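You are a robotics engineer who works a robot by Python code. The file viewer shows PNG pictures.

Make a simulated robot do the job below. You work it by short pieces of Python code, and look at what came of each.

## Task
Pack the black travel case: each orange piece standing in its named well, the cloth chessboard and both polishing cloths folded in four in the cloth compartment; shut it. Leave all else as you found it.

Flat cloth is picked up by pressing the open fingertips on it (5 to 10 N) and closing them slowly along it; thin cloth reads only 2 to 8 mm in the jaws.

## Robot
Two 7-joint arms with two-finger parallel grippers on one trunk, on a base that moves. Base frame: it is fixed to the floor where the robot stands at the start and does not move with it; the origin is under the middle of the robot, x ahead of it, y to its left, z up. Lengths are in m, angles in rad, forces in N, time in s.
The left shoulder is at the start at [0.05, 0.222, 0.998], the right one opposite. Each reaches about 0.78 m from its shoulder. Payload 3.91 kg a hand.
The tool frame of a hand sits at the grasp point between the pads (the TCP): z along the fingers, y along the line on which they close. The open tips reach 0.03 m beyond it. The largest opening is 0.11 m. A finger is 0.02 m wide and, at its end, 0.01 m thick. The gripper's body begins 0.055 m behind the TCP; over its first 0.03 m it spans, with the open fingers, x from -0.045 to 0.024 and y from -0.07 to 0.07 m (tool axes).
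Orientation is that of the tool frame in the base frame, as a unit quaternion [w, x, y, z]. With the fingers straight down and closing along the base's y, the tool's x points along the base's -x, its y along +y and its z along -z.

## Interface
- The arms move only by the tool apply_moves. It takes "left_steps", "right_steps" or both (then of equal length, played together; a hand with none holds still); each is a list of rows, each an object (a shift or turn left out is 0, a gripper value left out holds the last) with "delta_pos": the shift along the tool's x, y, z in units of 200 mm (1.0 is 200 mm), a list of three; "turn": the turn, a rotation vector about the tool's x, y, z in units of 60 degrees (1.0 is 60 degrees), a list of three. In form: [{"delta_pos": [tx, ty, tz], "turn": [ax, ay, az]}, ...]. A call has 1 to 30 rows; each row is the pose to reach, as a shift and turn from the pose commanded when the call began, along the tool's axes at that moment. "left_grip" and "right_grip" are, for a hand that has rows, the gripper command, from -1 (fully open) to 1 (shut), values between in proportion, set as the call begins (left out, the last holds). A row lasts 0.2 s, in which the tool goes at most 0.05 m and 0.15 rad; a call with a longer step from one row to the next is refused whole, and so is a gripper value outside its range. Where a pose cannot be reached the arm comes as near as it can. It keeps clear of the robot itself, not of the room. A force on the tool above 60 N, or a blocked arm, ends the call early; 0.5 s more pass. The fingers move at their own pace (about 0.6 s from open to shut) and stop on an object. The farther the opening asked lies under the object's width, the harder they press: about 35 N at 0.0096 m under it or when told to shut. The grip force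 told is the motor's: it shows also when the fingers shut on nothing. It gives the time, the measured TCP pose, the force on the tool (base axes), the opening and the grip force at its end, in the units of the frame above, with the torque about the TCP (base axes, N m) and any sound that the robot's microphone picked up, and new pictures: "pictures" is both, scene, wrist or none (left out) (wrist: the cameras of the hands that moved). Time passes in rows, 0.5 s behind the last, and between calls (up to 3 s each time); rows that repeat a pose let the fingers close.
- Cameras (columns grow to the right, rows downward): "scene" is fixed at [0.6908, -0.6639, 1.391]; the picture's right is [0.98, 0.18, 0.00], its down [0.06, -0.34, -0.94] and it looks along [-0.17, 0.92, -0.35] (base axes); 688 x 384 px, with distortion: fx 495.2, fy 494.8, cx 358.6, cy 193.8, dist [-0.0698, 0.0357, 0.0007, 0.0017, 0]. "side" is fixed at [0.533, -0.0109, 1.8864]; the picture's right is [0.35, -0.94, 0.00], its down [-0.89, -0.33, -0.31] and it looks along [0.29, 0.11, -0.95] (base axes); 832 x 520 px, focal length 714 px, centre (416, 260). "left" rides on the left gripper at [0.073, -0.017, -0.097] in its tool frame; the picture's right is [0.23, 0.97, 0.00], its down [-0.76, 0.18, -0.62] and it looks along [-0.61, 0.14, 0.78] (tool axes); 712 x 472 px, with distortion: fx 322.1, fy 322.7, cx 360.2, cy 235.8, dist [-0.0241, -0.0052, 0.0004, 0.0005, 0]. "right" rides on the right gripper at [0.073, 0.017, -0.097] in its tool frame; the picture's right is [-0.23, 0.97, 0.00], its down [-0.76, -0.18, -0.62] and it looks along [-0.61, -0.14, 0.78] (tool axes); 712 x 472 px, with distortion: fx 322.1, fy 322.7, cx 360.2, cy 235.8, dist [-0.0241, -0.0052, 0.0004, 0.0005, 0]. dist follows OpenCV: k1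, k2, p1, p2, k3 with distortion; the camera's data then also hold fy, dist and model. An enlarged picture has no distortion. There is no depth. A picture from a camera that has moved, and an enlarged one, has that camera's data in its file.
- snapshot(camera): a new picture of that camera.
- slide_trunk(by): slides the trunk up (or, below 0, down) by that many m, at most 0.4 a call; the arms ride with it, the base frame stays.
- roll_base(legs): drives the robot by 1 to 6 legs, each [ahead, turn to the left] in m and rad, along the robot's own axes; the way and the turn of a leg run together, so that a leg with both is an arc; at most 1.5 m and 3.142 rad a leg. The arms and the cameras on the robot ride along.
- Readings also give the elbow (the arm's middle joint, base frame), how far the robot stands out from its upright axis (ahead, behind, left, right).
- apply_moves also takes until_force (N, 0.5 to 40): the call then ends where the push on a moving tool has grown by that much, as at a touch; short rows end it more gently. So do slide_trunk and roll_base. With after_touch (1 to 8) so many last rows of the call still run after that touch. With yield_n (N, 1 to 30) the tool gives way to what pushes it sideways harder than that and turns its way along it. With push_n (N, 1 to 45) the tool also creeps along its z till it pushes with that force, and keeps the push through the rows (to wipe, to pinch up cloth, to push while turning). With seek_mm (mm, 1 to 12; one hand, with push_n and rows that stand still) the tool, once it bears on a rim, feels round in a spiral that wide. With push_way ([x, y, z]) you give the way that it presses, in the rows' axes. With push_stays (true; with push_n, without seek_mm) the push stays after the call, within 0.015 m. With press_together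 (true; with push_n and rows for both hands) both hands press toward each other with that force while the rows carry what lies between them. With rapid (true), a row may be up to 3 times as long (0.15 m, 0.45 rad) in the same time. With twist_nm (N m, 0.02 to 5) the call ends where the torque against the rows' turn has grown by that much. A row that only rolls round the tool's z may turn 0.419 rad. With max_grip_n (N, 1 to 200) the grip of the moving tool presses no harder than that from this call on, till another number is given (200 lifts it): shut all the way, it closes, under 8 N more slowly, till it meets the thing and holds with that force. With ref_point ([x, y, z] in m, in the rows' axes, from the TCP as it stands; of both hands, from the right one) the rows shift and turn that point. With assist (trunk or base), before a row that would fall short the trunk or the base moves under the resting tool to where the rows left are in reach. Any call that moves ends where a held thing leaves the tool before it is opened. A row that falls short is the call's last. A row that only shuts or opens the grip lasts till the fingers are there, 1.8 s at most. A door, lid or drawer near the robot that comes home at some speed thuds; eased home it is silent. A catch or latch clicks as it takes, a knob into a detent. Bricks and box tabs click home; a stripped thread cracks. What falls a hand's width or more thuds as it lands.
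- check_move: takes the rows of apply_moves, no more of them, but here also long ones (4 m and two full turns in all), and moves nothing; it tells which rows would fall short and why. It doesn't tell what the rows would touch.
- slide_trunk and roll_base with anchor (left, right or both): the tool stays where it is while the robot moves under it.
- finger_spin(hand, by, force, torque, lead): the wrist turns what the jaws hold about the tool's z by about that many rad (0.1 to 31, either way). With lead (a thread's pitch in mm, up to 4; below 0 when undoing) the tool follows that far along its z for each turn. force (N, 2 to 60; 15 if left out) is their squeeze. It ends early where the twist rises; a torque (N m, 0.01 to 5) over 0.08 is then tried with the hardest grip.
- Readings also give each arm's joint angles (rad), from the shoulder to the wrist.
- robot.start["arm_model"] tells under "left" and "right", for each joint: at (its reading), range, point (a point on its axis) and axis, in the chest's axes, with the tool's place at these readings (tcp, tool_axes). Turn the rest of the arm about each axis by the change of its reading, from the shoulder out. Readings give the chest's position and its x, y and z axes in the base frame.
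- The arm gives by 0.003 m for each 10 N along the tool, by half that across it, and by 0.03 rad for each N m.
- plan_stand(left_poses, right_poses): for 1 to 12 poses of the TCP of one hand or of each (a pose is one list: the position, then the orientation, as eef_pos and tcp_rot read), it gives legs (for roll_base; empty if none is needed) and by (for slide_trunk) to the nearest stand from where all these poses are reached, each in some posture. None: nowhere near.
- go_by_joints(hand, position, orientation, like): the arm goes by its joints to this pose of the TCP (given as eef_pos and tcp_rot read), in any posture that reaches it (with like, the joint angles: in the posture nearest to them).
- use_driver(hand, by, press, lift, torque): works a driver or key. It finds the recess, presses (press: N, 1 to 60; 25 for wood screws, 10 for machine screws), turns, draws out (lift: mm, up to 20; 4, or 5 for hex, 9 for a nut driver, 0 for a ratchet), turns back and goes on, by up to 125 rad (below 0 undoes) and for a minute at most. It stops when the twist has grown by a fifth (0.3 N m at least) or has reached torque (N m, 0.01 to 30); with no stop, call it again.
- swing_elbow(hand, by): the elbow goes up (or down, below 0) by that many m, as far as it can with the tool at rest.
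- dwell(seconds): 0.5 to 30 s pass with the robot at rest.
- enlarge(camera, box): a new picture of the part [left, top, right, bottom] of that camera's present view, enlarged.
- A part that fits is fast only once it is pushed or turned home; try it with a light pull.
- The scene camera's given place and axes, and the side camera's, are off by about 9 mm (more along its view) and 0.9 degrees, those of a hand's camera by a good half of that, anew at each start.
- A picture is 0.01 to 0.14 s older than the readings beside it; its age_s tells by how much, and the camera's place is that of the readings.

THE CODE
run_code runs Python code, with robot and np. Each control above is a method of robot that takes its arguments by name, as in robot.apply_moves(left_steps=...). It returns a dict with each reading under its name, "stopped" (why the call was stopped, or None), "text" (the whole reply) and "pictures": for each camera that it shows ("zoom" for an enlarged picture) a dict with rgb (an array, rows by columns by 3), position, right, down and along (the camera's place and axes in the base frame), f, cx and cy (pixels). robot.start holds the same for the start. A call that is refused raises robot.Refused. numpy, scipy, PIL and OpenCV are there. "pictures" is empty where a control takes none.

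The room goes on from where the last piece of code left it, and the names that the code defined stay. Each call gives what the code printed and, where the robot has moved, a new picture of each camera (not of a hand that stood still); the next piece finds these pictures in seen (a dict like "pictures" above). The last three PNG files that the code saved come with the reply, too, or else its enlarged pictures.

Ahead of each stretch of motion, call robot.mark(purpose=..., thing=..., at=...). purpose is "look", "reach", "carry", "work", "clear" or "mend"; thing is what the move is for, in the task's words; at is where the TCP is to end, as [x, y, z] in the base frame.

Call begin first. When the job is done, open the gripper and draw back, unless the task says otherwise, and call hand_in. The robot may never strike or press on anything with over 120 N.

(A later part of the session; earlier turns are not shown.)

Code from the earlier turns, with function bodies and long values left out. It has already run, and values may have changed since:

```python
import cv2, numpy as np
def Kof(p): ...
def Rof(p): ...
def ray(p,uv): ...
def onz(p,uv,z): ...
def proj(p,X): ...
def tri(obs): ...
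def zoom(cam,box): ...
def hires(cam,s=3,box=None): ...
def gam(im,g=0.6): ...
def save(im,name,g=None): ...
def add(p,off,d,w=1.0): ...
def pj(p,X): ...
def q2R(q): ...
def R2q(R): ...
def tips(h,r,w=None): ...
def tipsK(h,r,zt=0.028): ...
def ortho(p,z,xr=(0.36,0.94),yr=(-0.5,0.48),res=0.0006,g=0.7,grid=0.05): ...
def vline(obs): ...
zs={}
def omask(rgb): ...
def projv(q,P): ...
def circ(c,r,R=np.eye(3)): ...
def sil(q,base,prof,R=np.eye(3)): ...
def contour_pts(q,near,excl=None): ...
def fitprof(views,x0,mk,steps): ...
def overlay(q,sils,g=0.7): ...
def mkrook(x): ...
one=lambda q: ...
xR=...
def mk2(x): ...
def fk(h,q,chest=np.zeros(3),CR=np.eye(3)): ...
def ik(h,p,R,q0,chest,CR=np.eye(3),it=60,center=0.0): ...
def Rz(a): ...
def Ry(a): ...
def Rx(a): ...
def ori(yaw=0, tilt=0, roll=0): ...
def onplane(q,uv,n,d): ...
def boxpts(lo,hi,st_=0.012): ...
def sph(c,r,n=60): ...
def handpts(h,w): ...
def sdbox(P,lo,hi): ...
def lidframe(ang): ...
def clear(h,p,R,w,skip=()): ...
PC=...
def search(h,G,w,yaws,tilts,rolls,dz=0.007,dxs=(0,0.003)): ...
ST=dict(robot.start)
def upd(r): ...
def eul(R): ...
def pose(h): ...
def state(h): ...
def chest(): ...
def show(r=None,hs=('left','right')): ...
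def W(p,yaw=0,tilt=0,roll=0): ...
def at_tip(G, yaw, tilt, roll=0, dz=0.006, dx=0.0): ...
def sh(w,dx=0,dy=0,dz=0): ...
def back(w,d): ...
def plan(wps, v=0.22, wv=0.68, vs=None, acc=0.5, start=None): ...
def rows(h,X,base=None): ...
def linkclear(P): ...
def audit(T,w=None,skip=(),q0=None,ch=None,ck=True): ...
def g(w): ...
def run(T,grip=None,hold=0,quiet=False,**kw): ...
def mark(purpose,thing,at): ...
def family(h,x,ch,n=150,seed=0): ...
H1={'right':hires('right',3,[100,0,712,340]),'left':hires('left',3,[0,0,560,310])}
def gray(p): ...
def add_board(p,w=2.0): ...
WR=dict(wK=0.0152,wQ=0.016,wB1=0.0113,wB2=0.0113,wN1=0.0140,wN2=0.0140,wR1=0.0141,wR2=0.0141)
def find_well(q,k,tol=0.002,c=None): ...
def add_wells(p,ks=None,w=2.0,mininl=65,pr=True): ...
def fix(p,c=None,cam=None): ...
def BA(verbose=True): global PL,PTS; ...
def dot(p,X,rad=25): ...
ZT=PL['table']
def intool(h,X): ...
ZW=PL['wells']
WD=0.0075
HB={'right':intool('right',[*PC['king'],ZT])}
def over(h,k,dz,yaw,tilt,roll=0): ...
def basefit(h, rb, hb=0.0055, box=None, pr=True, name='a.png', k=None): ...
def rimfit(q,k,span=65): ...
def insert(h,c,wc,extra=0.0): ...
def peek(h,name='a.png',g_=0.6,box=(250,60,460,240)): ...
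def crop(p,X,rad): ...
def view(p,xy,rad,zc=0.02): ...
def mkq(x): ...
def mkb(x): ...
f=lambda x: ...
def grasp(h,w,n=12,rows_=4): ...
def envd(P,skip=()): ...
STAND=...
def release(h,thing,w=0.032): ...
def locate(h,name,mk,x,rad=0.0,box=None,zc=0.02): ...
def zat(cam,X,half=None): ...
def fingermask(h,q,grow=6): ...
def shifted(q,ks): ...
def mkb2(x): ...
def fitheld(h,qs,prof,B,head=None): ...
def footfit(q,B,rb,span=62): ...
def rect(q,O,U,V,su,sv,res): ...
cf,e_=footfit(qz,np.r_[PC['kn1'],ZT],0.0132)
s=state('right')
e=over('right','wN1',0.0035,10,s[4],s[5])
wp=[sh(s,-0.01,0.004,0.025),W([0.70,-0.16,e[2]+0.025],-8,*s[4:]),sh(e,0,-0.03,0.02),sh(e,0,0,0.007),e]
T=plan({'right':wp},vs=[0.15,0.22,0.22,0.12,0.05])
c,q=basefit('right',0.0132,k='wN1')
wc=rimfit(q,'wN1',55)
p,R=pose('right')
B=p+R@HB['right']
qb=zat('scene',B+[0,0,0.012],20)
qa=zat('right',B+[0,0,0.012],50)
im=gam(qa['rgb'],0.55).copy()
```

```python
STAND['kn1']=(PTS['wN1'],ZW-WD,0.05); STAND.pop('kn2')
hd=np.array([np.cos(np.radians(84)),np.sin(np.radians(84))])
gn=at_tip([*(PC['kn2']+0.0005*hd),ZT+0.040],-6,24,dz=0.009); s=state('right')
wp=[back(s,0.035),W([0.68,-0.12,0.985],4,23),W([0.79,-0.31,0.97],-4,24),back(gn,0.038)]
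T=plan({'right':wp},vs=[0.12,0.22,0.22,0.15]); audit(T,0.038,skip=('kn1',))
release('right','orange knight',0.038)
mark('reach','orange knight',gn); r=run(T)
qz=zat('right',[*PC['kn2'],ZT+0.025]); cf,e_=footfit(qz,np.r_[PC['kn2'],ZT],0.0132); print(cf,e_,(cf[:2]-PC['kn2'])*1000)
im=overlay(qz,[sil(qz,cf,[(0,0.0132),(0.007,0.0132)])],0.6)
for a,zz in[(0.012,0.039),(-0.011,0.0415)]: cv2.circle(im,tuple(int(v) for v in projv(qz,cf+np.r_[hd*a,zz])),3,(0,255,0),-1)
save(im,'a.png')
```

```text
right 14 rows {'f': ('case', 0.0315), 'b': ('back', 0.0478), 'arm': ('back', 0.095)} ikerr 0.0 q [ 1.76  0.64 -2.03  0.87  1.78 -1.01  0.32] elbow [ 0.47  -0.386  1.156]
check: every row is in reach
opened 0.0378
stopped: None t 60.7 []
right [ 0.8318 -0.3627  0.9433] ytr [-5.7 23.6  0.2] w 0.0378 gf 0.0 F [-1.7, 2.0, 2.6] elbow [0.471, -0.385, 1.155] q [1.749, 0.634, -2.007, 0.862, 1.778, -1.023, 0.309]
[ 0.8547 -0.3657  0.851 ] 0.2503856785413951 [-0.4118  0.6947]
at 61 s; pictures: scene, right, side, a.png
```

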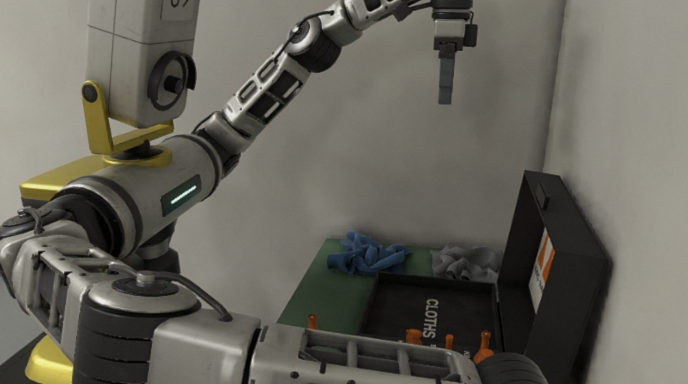

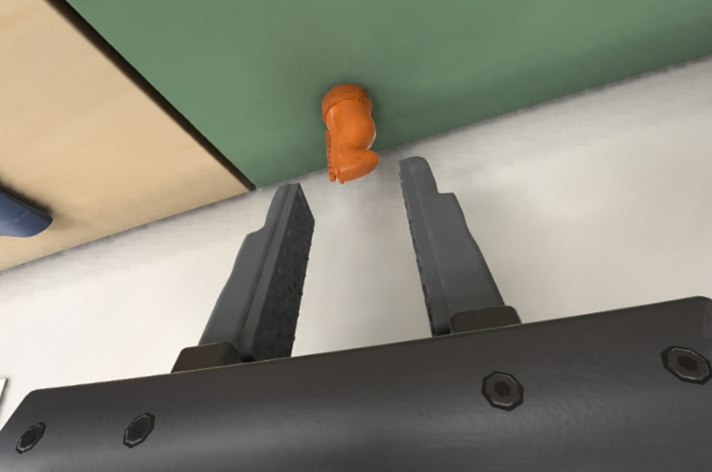

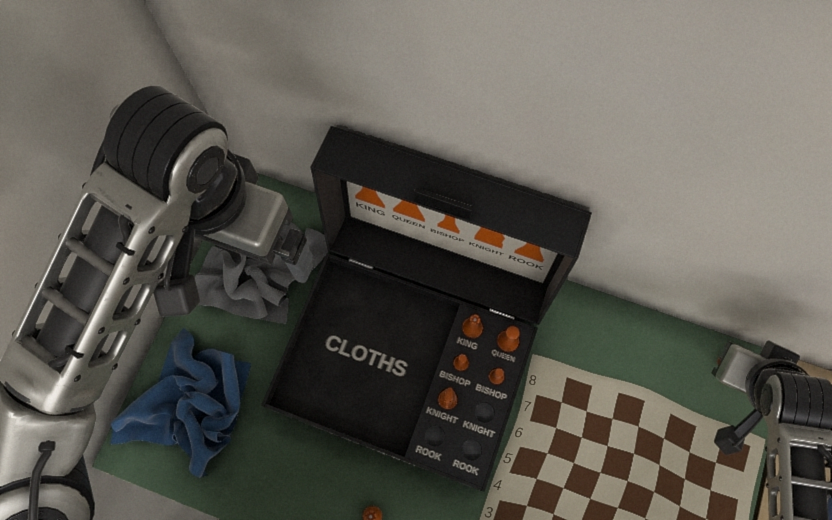

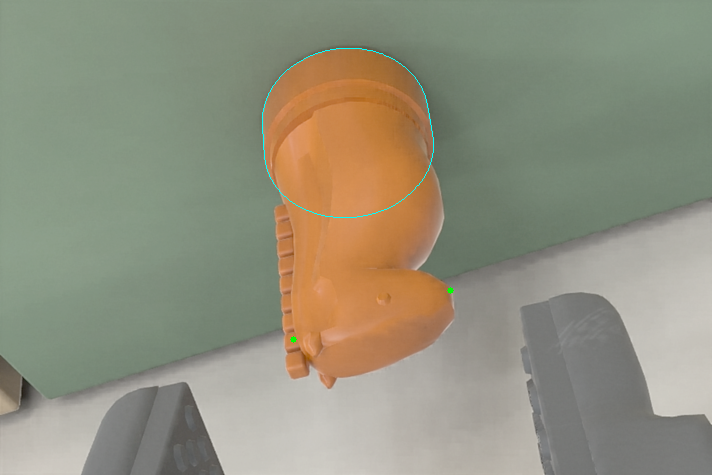

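```python
PC['kn2']=cf[:2]; gn=at_tip([*(PC['kn2']+0.0005*hd),ZT+0.040],-6,24,dz=0.010)
r=run(plan({'right':[back(gn,0.012),gn]},vs=[0.1,0.05]),grip={'right':0.034},quiet=True); print(intool('right',[*PC['kn2'],ZT+0.040]))
r=grasp('right',gn,n=10)
qz=zat('right',[*PC['kn2'],ZT+0.025]); cf,e_=footfit(qz,np.r_[PC['kn2'],ZT],0.0132); print(cf,e_,(cf[:2]-PC['kn2'])*1000)
save(overlay(qz,[sil(qz,cf,[(0,0.0132),(0.007,0.0132)])],0.6),'a.png')
```

```text
[ 0.0004 -0.0001  0.0187]
stopped: None t 62.7 []
right [ 0.8474 -0.3646  0.9084] ytr [-6.1 24.3 -0.1] w 0.0223 gf 9.3 F [-1.0, 1.6, 2.9] elbow [0.485, -0.366, 1.129] q [1.641, 0.56, -1.972, 0.707, 1.785, -0.97, 0.25]
[ 0.8546 -0.3661  0.851 ] 0.2596473799151074 [-0.0534 -0.3876]
at 63 s; pictures: scene, right, side, a.png
```

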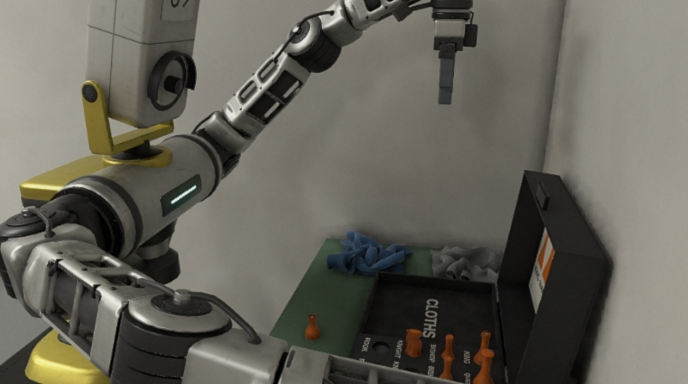

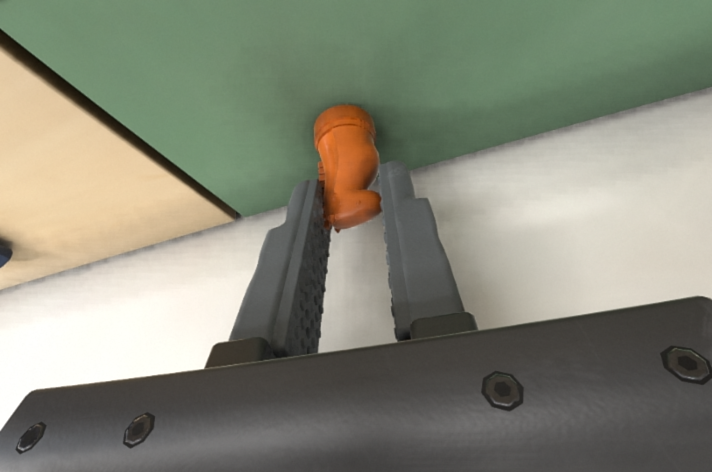

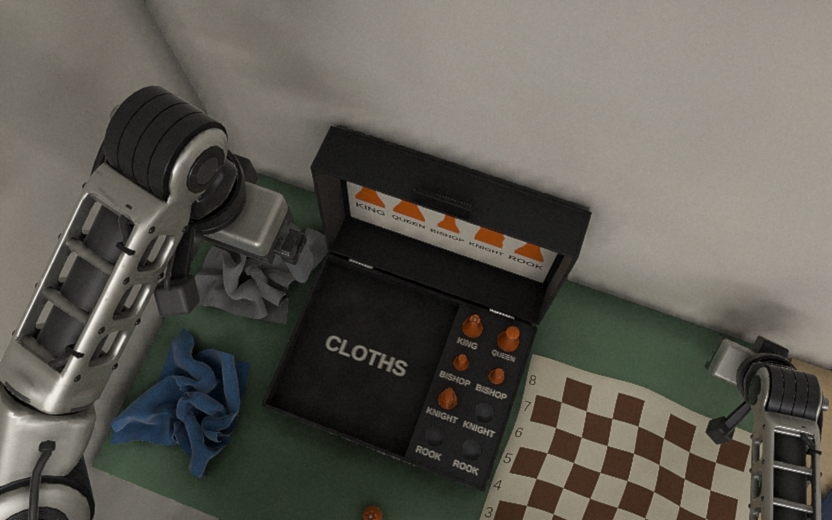

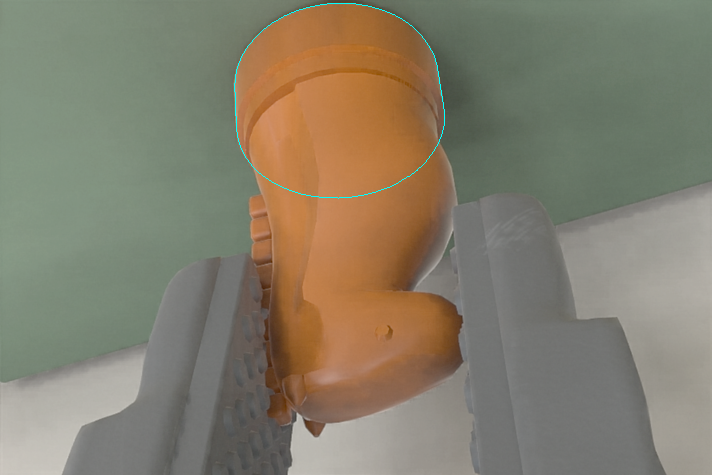

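```python
HB['right']=intool('right',cf)
s=state('right'); e=over('right','wN2',0.0035,10,s[4],s[5])
wp=[sh(s,-0.012,0.006,0.025),W([0.71,-0.21,e[2]+0.025],3,*s[4:]),sh(e,0,-0.025,0.02),sh(e,0,0,0.007),e]
T=plan({'right':wp},vs=[0.15,0.22,0.22,0.12,0.05]); audit(T,0.034)
mark('carry','orange knight',over('right','wN2',-WD,10,s[4],s[5]))
r=run(T)
c,q=basefit('right',0.0132,k='wN2'); wc=rimfit(q,'wN2',55); print((wc-c)*1000)
qb=zat('scene',c+[0,0,0.01],30); im=gam(qb['rgb'],0.55).copy()
for X,col in[(circ(c,0.0132),(0,255,255)),(circ([*PTS['wN2'][:2],ZW],0.0139),(0,255,0))]:
    for u in projv(qb,X): cv2.circle(im,(int(round(u[0])),int(round(u[1]))),1,col,-1)
save(im,'b.png')
```

```text
right 12 rows {'f': ('kn1', 0.0165), 'b': ('back', 0.0374), 'arm': ('back', 0.085)} ikerr 0.0001 q [ 1.95  0.41 -2.03  1.85  1.4  -1.05  1.32] elbow [ 0.487 -0.325  1.215]
check: every row is in reach
stopped: None t 65.4 []
right [ 0.6545 -0.0564  0.9428] ytr [10.  23.9  0. ] w 0.0222 gf 9.1 F [-2.1, -0.1, 1.1] elbow [0.486, -0.323, 1.219] q [1.97, 0.4, -2.049, 1.841, 1.428, -1.04, 1.312]
foot [ 0.6617 -0.0559  0.8853] vs expected (mm) [ 0.28 -0.06  0.  ] fit 0.46 ('off well (mm)', array([0.12, 0.27, 4.29]))
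rim vs map (mm) [-0.14  0.03] n 52
[-0.266  -0.2307 -4.3133]
at 65 s; pictures: scene, right, side, a.png, b.png
```

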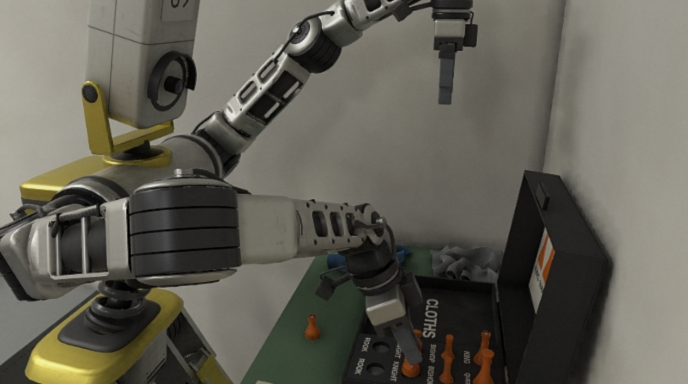

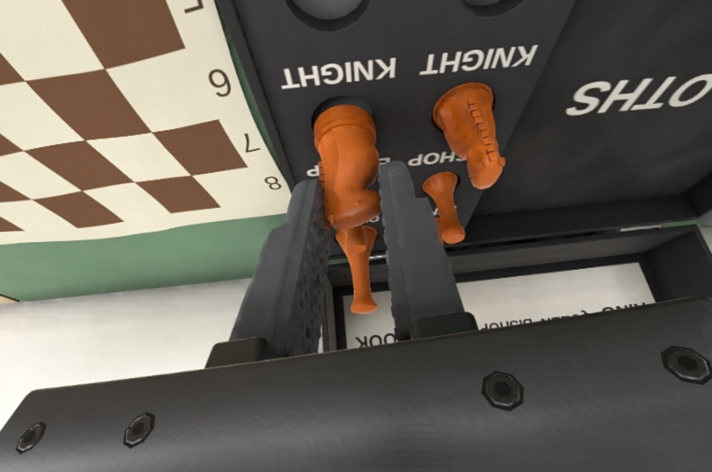

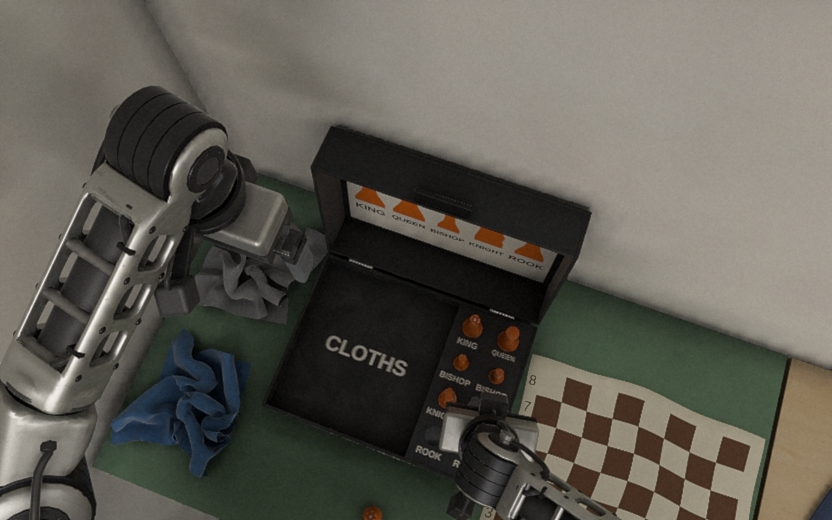

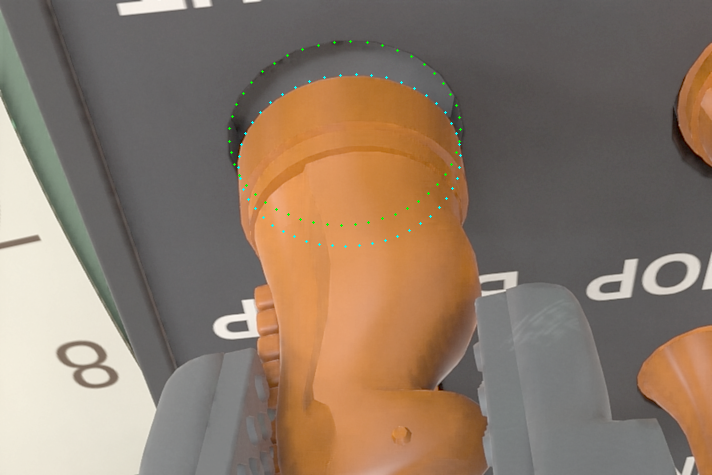

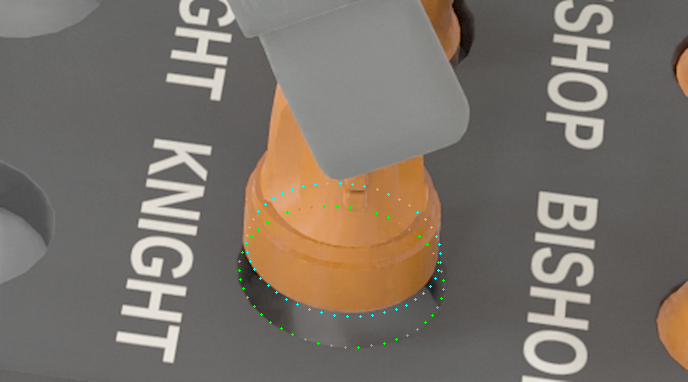

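```python
wc2=wc.copy(); wc2[:2]=c[:2]+0.3*(wc-c)[:2]
r=insert('right',c,wc2); z=peek('right'); qb=zat('scene',c+[0,0,0.005],30); save(qb['rgb'],'b.png',0.6)
```

```text
stopped: None t 66.8 []
right [ 0.6543 -0.0563  0.9312] ytr [10.  23.9  0.1] w 0.0222 gf 9.6 F [-2.0, 0.5, 1.4] elbow [0.489, -0.322, 1.213] q [1.948, 0.396, -2.061, 1.841, 1.396, -1.025, 1.332]
foot z 0.8737060399131558 floor 0.8734926734489624
at 67 s; pictures: scene, right, side, a.png, b.png
```

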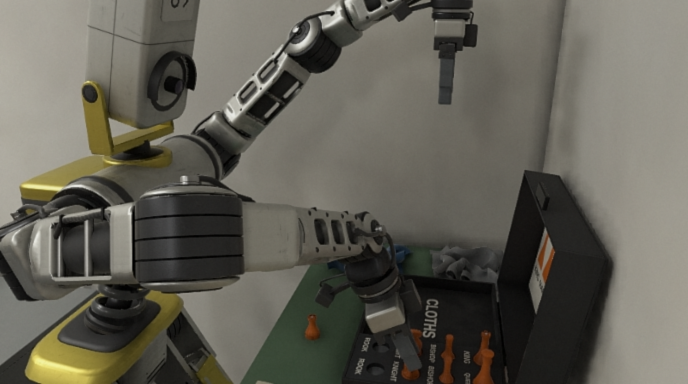

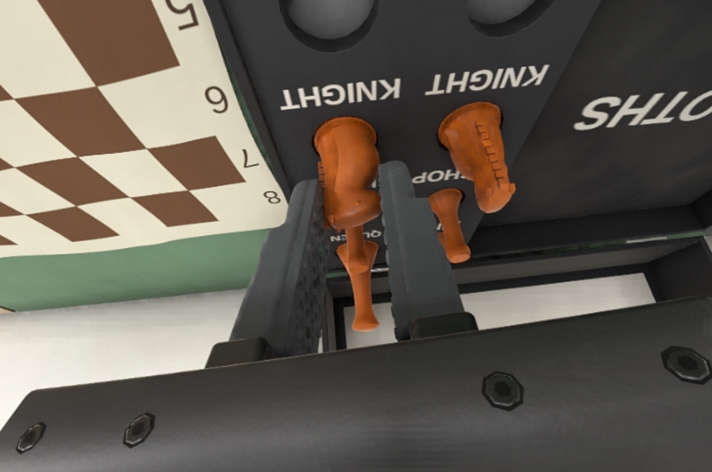

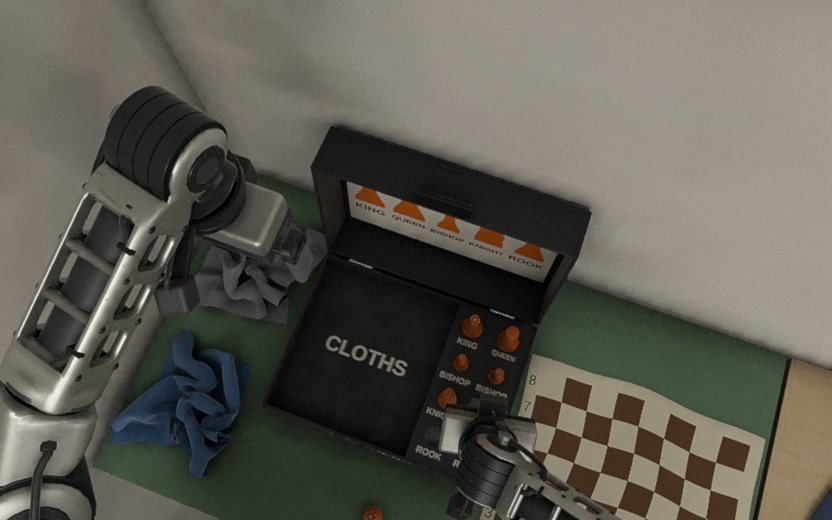

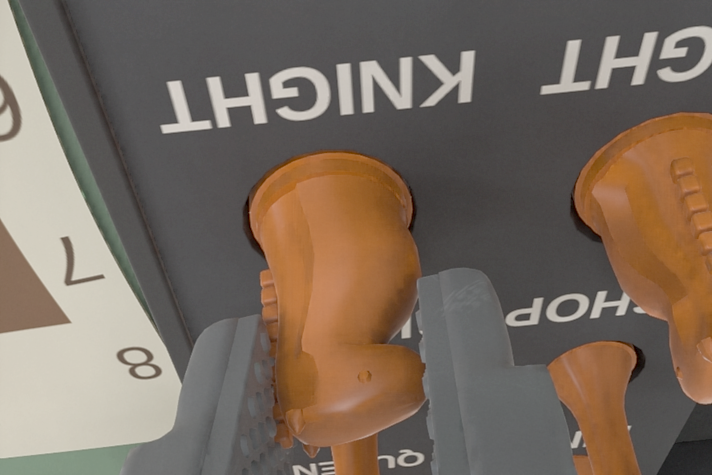

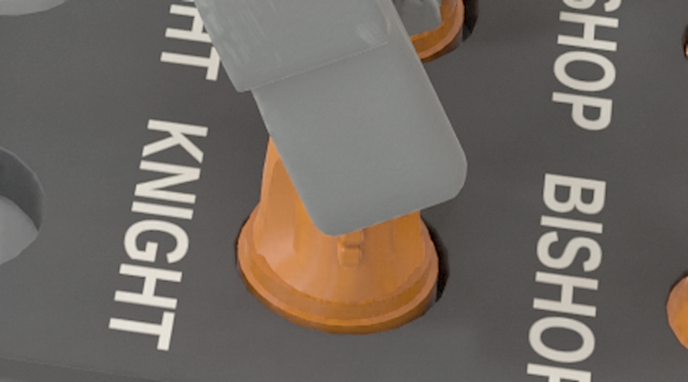

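```python
STAND['kn2']=(PTS['wN2'],ZW-WD,0.05); STAND.pop('rook1')
gr=at_tip([*PC['rook1'],ZT+0.038],32,13,dz=0.008); s=state('right')
wp=[back(s,0.035),W([0.56,-0.02,0.975],20,18),back(gr,0.035)]
T=plan({'right':wp},vs=[0.12,0.22,0.15]); audit(T,0.034,skip=('kn2',))
release('right','orange knight',0.034)
mark('reach','orange rook',gr); r=run(T)
xR3=xR.copy(); xR3[4]=0.0412; xR3[3]=0.007
PC['rook1']=locate('right','rook1',mkrook,xR3)
```

```text
right 9 rows {'f': ('kn1', 0.0171), 'b': ('kn1', 0.0799), 'arm': ('kn2', 0.16)} ikerr 0.0002 q [ 2.02  0.14 -1.87  2.15  1.6  -1.1   1.43] elbow [ 0.494 -0.246  1.243]
check: every row is in reach
opened 0.0342
stopped: None t 69.7 []
right [0.4686 0.0343 0.9421] ytr [32.1 13.2 -0.2] w 0.0342 gf 0.1 F [-0.2, -0.7, 0.5] elbow [0.495, -0.246, 1.24] q [2.016, 0.14, -1.873, 2.152, 1.585, -1.105, 1.431]
rook1 [0.4805 0.0422] shift mm [0.91 0.39] 2310
at 70 s; pictures: scene, right, side, b.png
```

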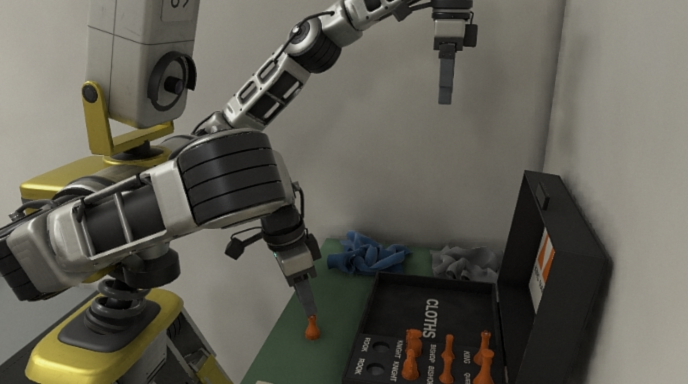

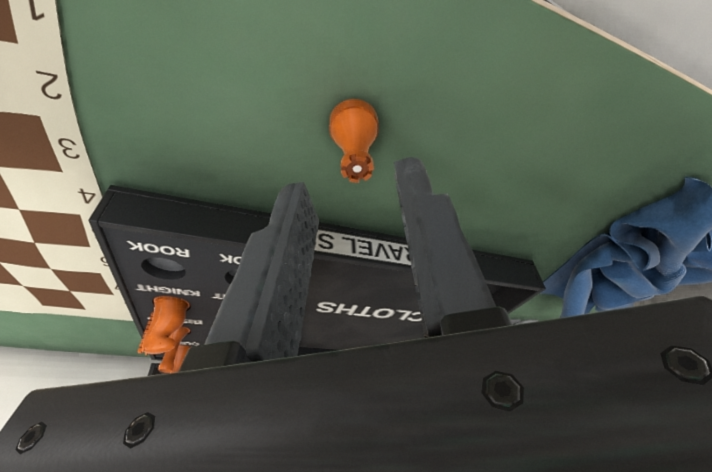

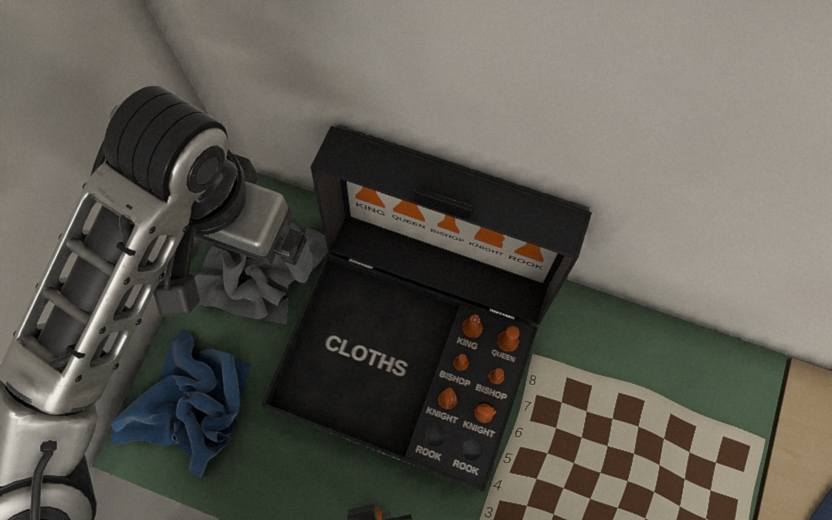

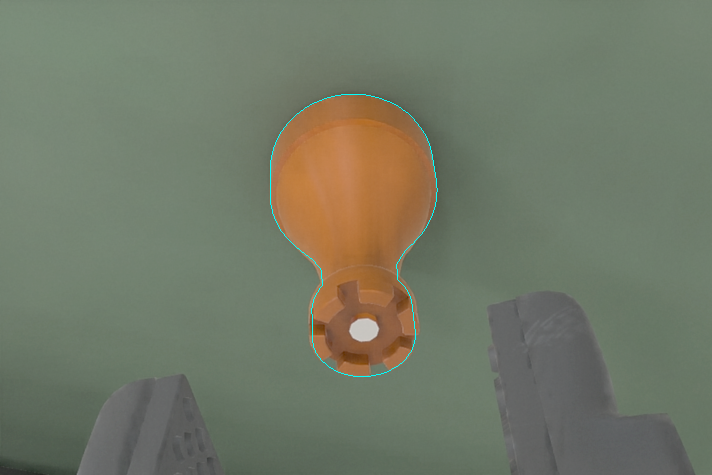

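```python
gr=at_tip([*PC['rook1'],ZT+0.038],32,13,dz=0.008)
r=run(plan({'right':[back(gr,0.012),gr]},vs=[0.1,0.05]),grip={'right':0.026},quiet=True); print(intool('right',[*PC['rook1'],ZT+0.038]))
r=grasp('right',gr)
assert 0.012<ST['right_grip_width']<0.017
qz=zat('right',[*PC['rook1'],ZT+0.02]); cf,e_=footfit(qz,np.r_[PC['rook1'],ZT],0.0132); print(cf,e_,(cf[:2]-PC['rook1'])*1000)
HB['right']=intool('right',cf)
s=state('right'); e=over('right','wR2',0.0035,20,s[4],s[5])
wp=[sh(s,0.004,-0.003,0.025),W([0.545,-0.015,e[2]+0.022],26,*s[4:]),sh(e,-0.008,0.005,0.016),sh(e,0,0,0.006),e]
T=plan({'right':wp},vs=[0.15,0.22,0.2,0.1,0.05]); audit(T)
mark('carry','orange rook',over('right','wR2',-WD,20,s[4],s[5]))
r=run(T)
c,q=basefit('right',0.0132,k='wR2'); wc=rimfit(q,'wR2',55); print((wc-c)*1000)
def scenecheck(c,k,rb):
    qb=zat('scene',c+[0,0,0.01],30); im=gam(qb['rgb'],0.55).copy()
    for X,col in[(circ(c,rb),(0,255,255)),(circ([*PTS[k][:2],ZW],WR[k]),(0,255,0))]:
        for u in projv(qb,X): cv2.circle(im,(int(round(u[0])),int(round(u[1]))),1,col,-1)
    save(im,'b.png')
scenecheck(c,'wR2',0.0132)
```

```text
[ 0.0005 -0.0001  0.0211]
stopped: None t 71.9 []
right [0.4772 0.0394 0.9098] ytr [31.8 12.7  0.1] w 0.0143 gf 8.9 F [-2.3, 0.2, 1.8] elbow [0.503, -0.235, 1.223] q [1.958, 0.099, -1.948, 2.105, 1.513, -1.056, 1.447]
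[0.4812 0.0417 0.851 ] 0.23913855056693392 [ 0.6816 -0.4812]
right 7 rows {'f': ('kn2', 0.0305), 'b': ('kn2', 0.0856), 'arm': ('kn2', 0.174)} ikerr 0.0002 q [ 1.98  0.44 -2.    1.9   1.65 -1.12  1.06] elbow [ 0.481 -0.333  1.219]
check: every row is in reach
stopped: None t 73.7 []
right [ 0.6031 -0.0577  0.9426] ytr [20.  12.8  0.1] w 0.0143 gf 10.5 F [-1.0, 2.6, 0.9] elbow [0.482, -0.335, 1.216] q [1.963, 0.445, -1.984, 1.906, 1.637, -1.126, 1.066]
foot [ 0.6074 -0.0564  0.8838] vs expected (mm) [-0.29 -0.14  0.  ] fit 0.34 ('off well (mm)', array([-0.23, -0.36,  2.77]))
rim vs map (mm) [0.43 0.15] n 60
[ 0.6572  0.5112 -2.7806]
at 74 s; pictures: scene, right, side, a.png, b.png
```

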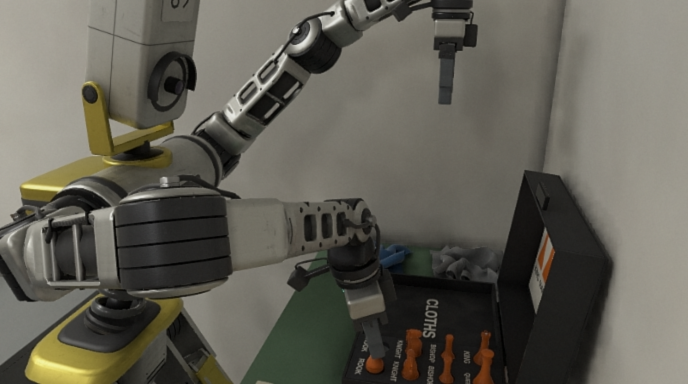

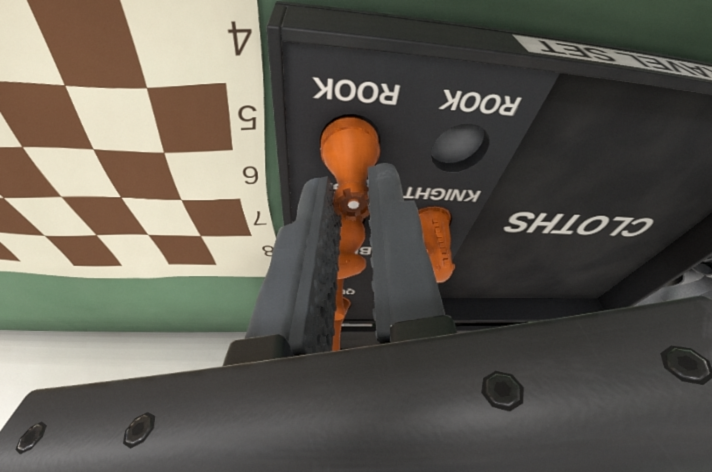

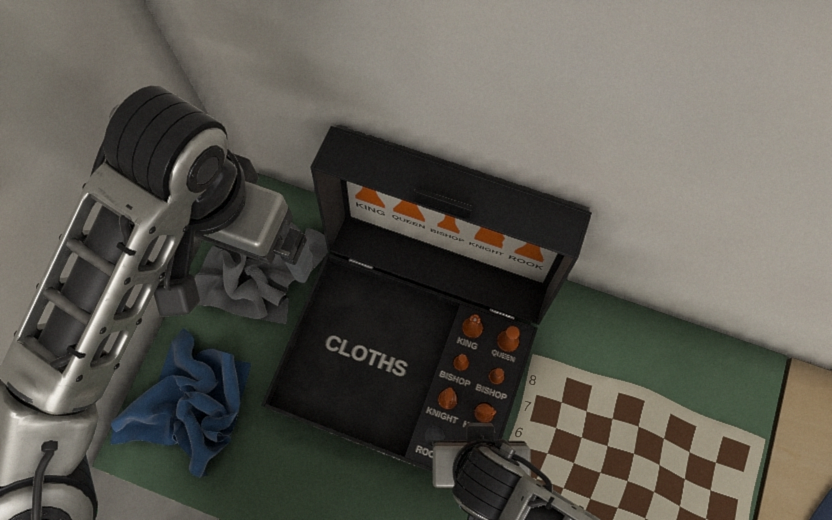

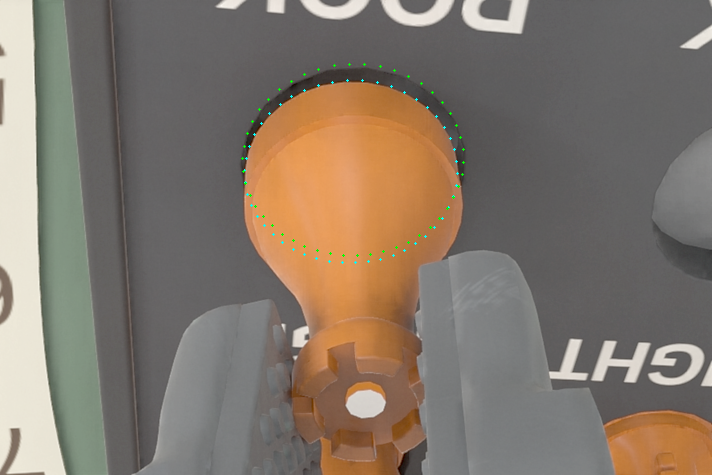

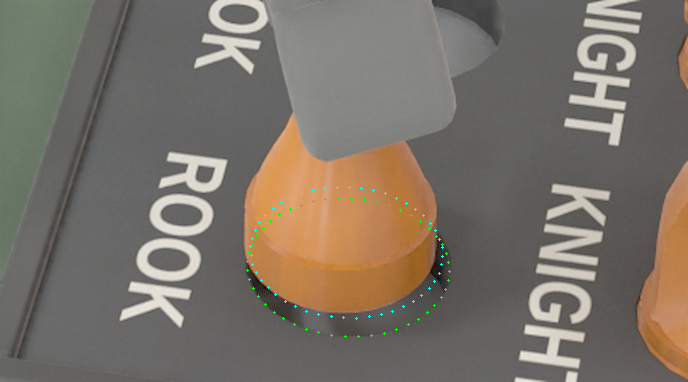

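```python
wc2=wc.copy(); wc2[:2]=c[:2]+[0.0008,0.0004]
r=insert('right',c,wc2); z=peek('right'); qb=zat('scene',c+[0,0,0.005],30); save(qb['rgb'],'b.png',0.6)
qr=fix(zs['rk2']); P=onz(qr,(293,342),ZT+0.0402); print('rook2',P); print(onz(fix(H1['left']),(1044,528),ZT+0.0402)); PC['rook2']=P[:2]
STAND['rook1']=(PTS['wR2'],ZW-WD,0.042)
for zg,dz in[(0.0075,0.004)]:
  for ya in[-45,-50,-55,-60]:
    for ti in[35,40,45,50]:
        R=ori(ya,ti); zt=ZT+0.0015+0.01*np.sin(np.radians(ti))   # height of the tip's middle
        for s_ in[0.0,0.003]:
            # lower corner of the tip lies s_ before the piece's axis
            f_=np.array([np.cos(np.radians(ya)),np.sin(np.radians(ya)),0]); tipc=np.r_[PC['rook2'],zt]+f_*(0.01*np.cos(np.radians(ti))-s_)
            x=W(tipc-R[:,2]*0.029,ya,ti); cl=clear('left',x[:3],R,0.033,skip=('table',)); print(ya,ti,s_,cl)
```

```text
stopped: None t 75.1 []
right [ 0.6035 -0.0569  0.9325] ytr [20.  12.8 -0. ] w 0.0143 gf 10.2 F [-0.8, 1.0, 1.9] elbow [0.485, -0.333, 1.211] q [1.944, 0.438, -1.997, 1.904, 1.611, -1.112, 1.079]
foot z 0.8736721147619894 floor 0.8734926734489624
rook2 [0.8583 0.2463 0.8912]
[0.8588 0.2464 0.8912]
-45 35 0.0 {'f': ('lid', -0.0024), 'b': ('lid', -0.0013)}
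-45 35 0.003 {'f': ('lid', -0.0025), 'b': ('lid', -0.0016)}
-45 40 0.0 {'f': ('lid', -0.0024), 'b': ('lid', 0.0006)}
-45 40 0.003 {'f': ('lid', -0.0024), 'b': ('lid', 0.0029)}
-45 45 0.0 {'f': ('lid', -0.0025), 'b': ('lid', 0.007)}
-45 45 0.003 {'f': ('lid', -0.0025), 'b': ('lid', 0.01)}
-45 50 0.0 {'f': ('lid', -0.0024), 'b': ('lid', 0.0139)}
-45 50 0.003 {'f': ('lid', -0.0022), 'b': ('lid', 0.0168)}
-50 35 0.0 {'f': ('lid', -0.0025), 'b': ('lid', -0.0024)}
-50 35 0.003 {'f': ('lid', -0.0027), 'b': ('lid', -0.0003)}
-50 40 0.0 {'f': ('lid', -0.0024), 'b': ('lid', 0.0034)}
-50 40 0.003 {'f': ('lid', -0.0028), 'b': ('lid', 0.0063)}
-50 45 0.0 {'f': ('lid', -0.0026), 'b': ('lid', 0.0106)}
-50 45 0.003 {'f': ('lid', -0.0023), 'b': ('lid', 0.0134)}
-50 50 0.0 {'f': ('lid', -0.0024), 'b': ('lid', 0.0175)}
-50 50 0.003 {'f': ('lid', -0.0013), 'b': ('lid', 0.02)}
-55 35 0.0 {'f': ('lid', -0.0026), 'b': ('lid', -0.0008)}
-55 35 0.003 {'f': ('lid', -0.0025), 'b': ('lid', 0.0017)}
-55 40 0.0 {'f': ('lid', -0.0024), 'b': ('back', 0.0062)}
-55 40 0.003 {'f': ('lid', -0.0024), 'b': ('back', 0.0079)}
-55 45 0.0 {'f': ('lid', -0.0023), 'b': ('back', 0.0105)}
-55 45 0.003 {'f': ('lid', -0.0018), 'b': ('back', 0.0122)}
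-55 50 0.0 {'f': ('lid', -0.0015), 'b': ('back', 0.0146)}
-55 50 0.003 {'f': ('lid', -0.0019), 'b': ('leftwall', 0.0139)}
-60 35 0.0 {'f': ('lid', -0.0025), 'b': ('back', -0.0027)}
-60 35 0.003 {'f': ('lid', -0.0024), 'b': ('back', -0.0012)}
-60 40 0.0 {'f': ('lid', -0.0026), 'b': ('back', 0.0012)}
-60 40 0.003 {'f': ('lid', -0.002), 'b': ('back', 0.0027)}
-60 45 0.0 {'f': ('lid', -0.0019), 'b': ('back', 0.0049)}
-60 45 0.003 {'f': ('lid', -0.0016), 'b': ('back', 0.0064)}
-60 50 0.0 {'f': ('lid', -0.0016), 'b': ('leftwall', 0.0083)}
-60 50 0.003 {'f': ('lid', 0.001), 'b': ('leftwall', 0.0057)}
at 75 s; pictures: scene, right, side, a.png, b.png
```

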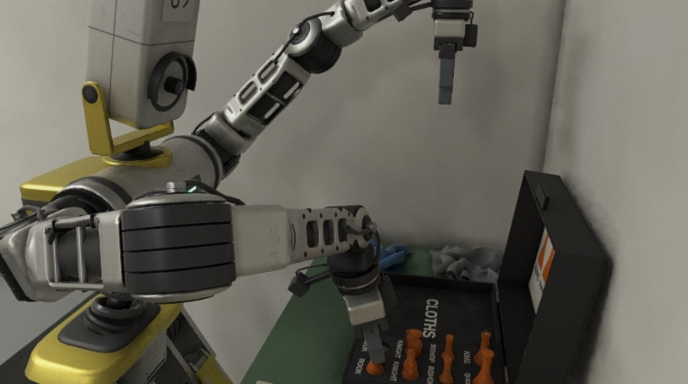

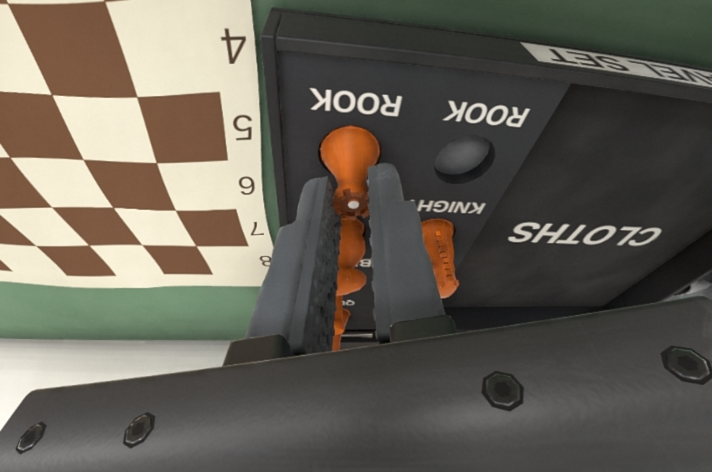

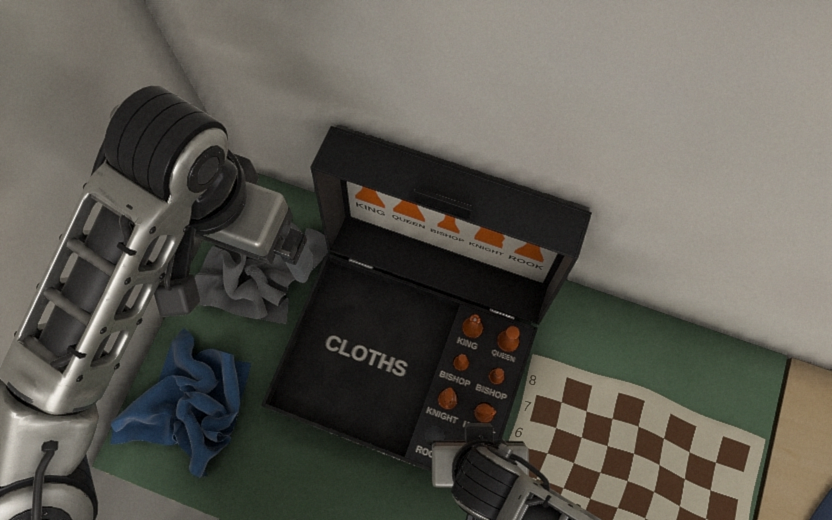

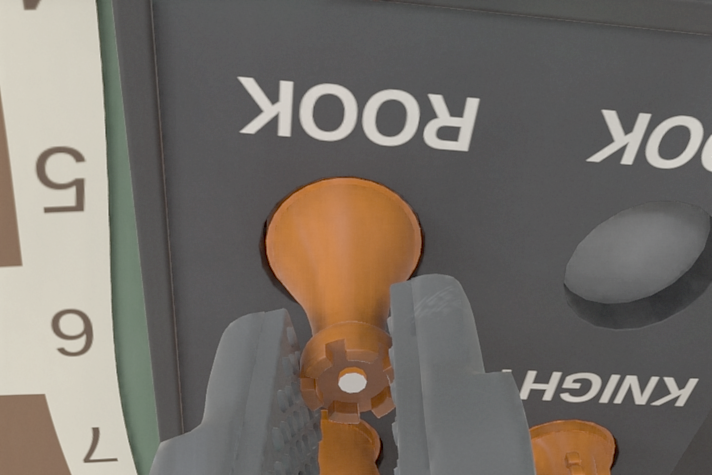

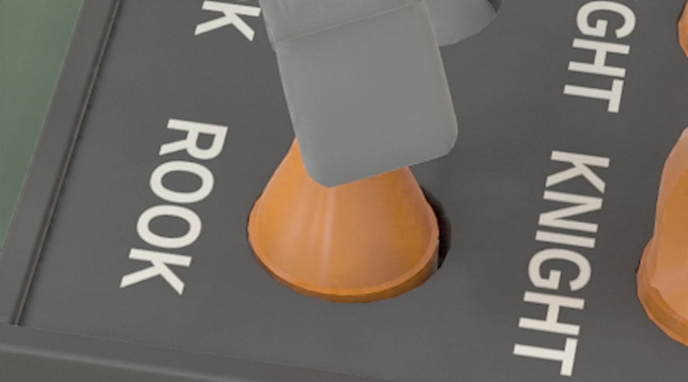

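```python
PC['rook2']=np.array([0.8585,0.2463]); G=np.r_[PC['rook2'],ZT+0.0378]
for ya in[-92,-90,-88]:
  for ti in[24,27,30]:
    for ro in[22,25,28]:
        x=at_tip(G,ya,ti,ro,dz=0.0048,dx=-0.0055); print(ya,ti,ro,clear('left',x[:3],ori(*x[3:]),0.022))
g2=at_tip(G,-90,26,25,dz=0.0048,dx=-0.0055); h2=back(g2,0.03); print(g2)
wp=[W([0.71,0.25,1.14],-30,15,8),W([0.77,0.285,1.0],-72,24,20),h2]
T=plan({'left':wp}); audit(T,0.03)
c,CR=chest(); q=np.array(ST['left_joint angles'])
for x in list(T['left'][::2])+[g2]:
    q,e=ik('left',x[:3],ori(*x[3:]),q,c,CR); P=fk('left',q,c,CR)[2]; print(x.round(2),q.round(2),P[3].round(3),P[5].round(3),round(e,4))
```

```text
-92 24 22 {'f': ('lid', 0.0011), 'b': ('back', 0.0037)}
-92 24 25 {'f': ('lid', 0.001), 'b': ('lid', 0.0044)}
-92 24 28 {'f': ('lid', 0.0008), 'b': ('lid', 0.0045)}
-92 27 22 {'f': ('lid', 0.0009), 'b': ('back', 0.0024)}
-92 27 25 {'f': ('lid', 0.0008), 'b': ('back', 0.0065)}
-92 27 28 {'f': ('lid', 0.0006), 'b': ('lid', 0.0092)}
-92 30 22 {'f': ('lid', 0.0007), 'b': ('back', 0.001)}
-92 30 25 {'f': ('lid', 0.0006), 'b': ('back', 0.005)}
-92 30 28 {'f': ('lid', 0.0005), 'b': ('back', 0.009)}
-90 24 22 {'f': ('lid', 0.001), 'b': ('lid', 0.0036)}
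-90 24 25 {'f': ('lid', 0.001), 'b': ('lid', 0.0036)}
-90 24 28 {'f': ('lid', 0.001), 'b': ('lid', 0.0036)}
-90 27 22 {'f': ('lid', 0.0009), 'b': ('back', 0.0045)}
-90 27 25 {'f': ('lid', 0.0009), 'b': ('lid', 0.0083)}
-90 27 28 {'f': ('lid', 0.0009), 'b': ('lid', 0.0083)}
-90 30 22 {'f': ('lid', 0.0008), 'b': ('back', 0.0033)}
-90 30 25 {'f': ('lid', 0.0008), 'b': ('back', 0.0072)}
-90 30 28 {'f': ('lid', 0.0008), 'b': ('back', 0.0113)}
-88 24 22 {'f': ('lid', 0.0006), 'b': ('lid', 0.0022)}
-88 24 25 {'f': ('lid', 0.0007), 'b': ('lid', 0.0022)}
-88 24 28 {'f': ('lid', 0.0007), 'b': ('lid', 0.0022)}
-88 27 22 {'f': ('lid', 0.0004), 'b': ('back', 0.0067)}
-88 27 25 {'f': ('lid', 0.0006), 'b': ('lid', 0.0068)}
-88 27 28 {'f': ('lid', 0.0006), 'b': ('lid', 0.0068)}
-88 30 22 {'f': ('lid', 0.0003), 'b': ('back', 0.0056)}
-88 30 25 {'f': ('lid', 0.0005), 'b': ('back', 0.0095)}
-88 30 28 {'f': ('lid', 0.0005), 'b': ('lid', 0.0115)}
[  0.8503   0.2619   0.9063 -90.      26.      25.    ]
left 15 rows {'f': ('lid', 0.0141), 'b': ('lid', 0.0199), 'arm': ('leftwall', -0.038)} ikerr 0.0002 q [ 1.66  0.6  -1.96  0.75  2.37 -0.97 -1.75] elbow [0.482 0.373 1.131]
check: every row is in reach
[ 0.68  0.22  1.27 -2.36  1.46  0.66] [ 2.46  0.24 -2.37  0.69  2.45 -1.93  0.22] [0.421 0.279 1.335] [0.676 0.222 1.457] 0.0
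[  0.69   0.24   1.21 -14.06   8.25   3.71] [ 2.52  0.42 -2.38  1.11  2.35 -1.6   0.15] [0.399 0.329 1.335] [0.663 0.23  1.397] 0.0
[  0.71   0.25   1.15 -27.4   14.14   7.29] [ 2.5   0.56 -2.39  1.35  2.22 -1.33 -0.  ] [0.392 0.367 1.317] [0.655 0.248 1.333] 0.0
[  0.72   0.26   1.1  -41.25  18.14  11.16] [ 2.43  0.68 -2.39  1.47  2.1  -1.13 -0.23] [0.394 0.397 1.291] [0.655 0.274 1.277] 0.0001
[  0.74   0.28   1.06 -55.22  21.22  15.19] [ 2.32  0.78 -2.36  1.48  2.05 -0.98 -0.53] [0.399 0.42  1.257] [0.663 0.306 1.226] 0.0
[  0.76   0.28   1.01 -69.31  23.61  19.24] [ 2.12  0.83 -2.27  1.39  2.09 -0.87 -0.93] [0.414 0.429 1.218] [0.684 0.336 1.174] 0.0
[  0.81   0.28   0.96 -83.53  25.4   23.21] [ 1.82  0.73 -2.08  1.06  2.27 -0.87 -1.46] [0.454 0.407 1.165] [0.734 0.354 1.114] 0.0
[  0.84   0.28   0.93 -90.    26.    25.  ] [ 1.66  0.6  -1.96  0.75  2.37 -0.97 -1.75] [0.482 0.373 1.131] [0.767 0.358 1.085] 0.0
[  0.85   0.26   0.91 -90.    26.    25.  ] [ 1.58  0.51 -1.94  0.63  2.39 -0.96 -1.8 ] [0.494 0.351 1.113] [0.778 0.345 1.061] 0.0001
at 75 s; pictures: scene, side
```

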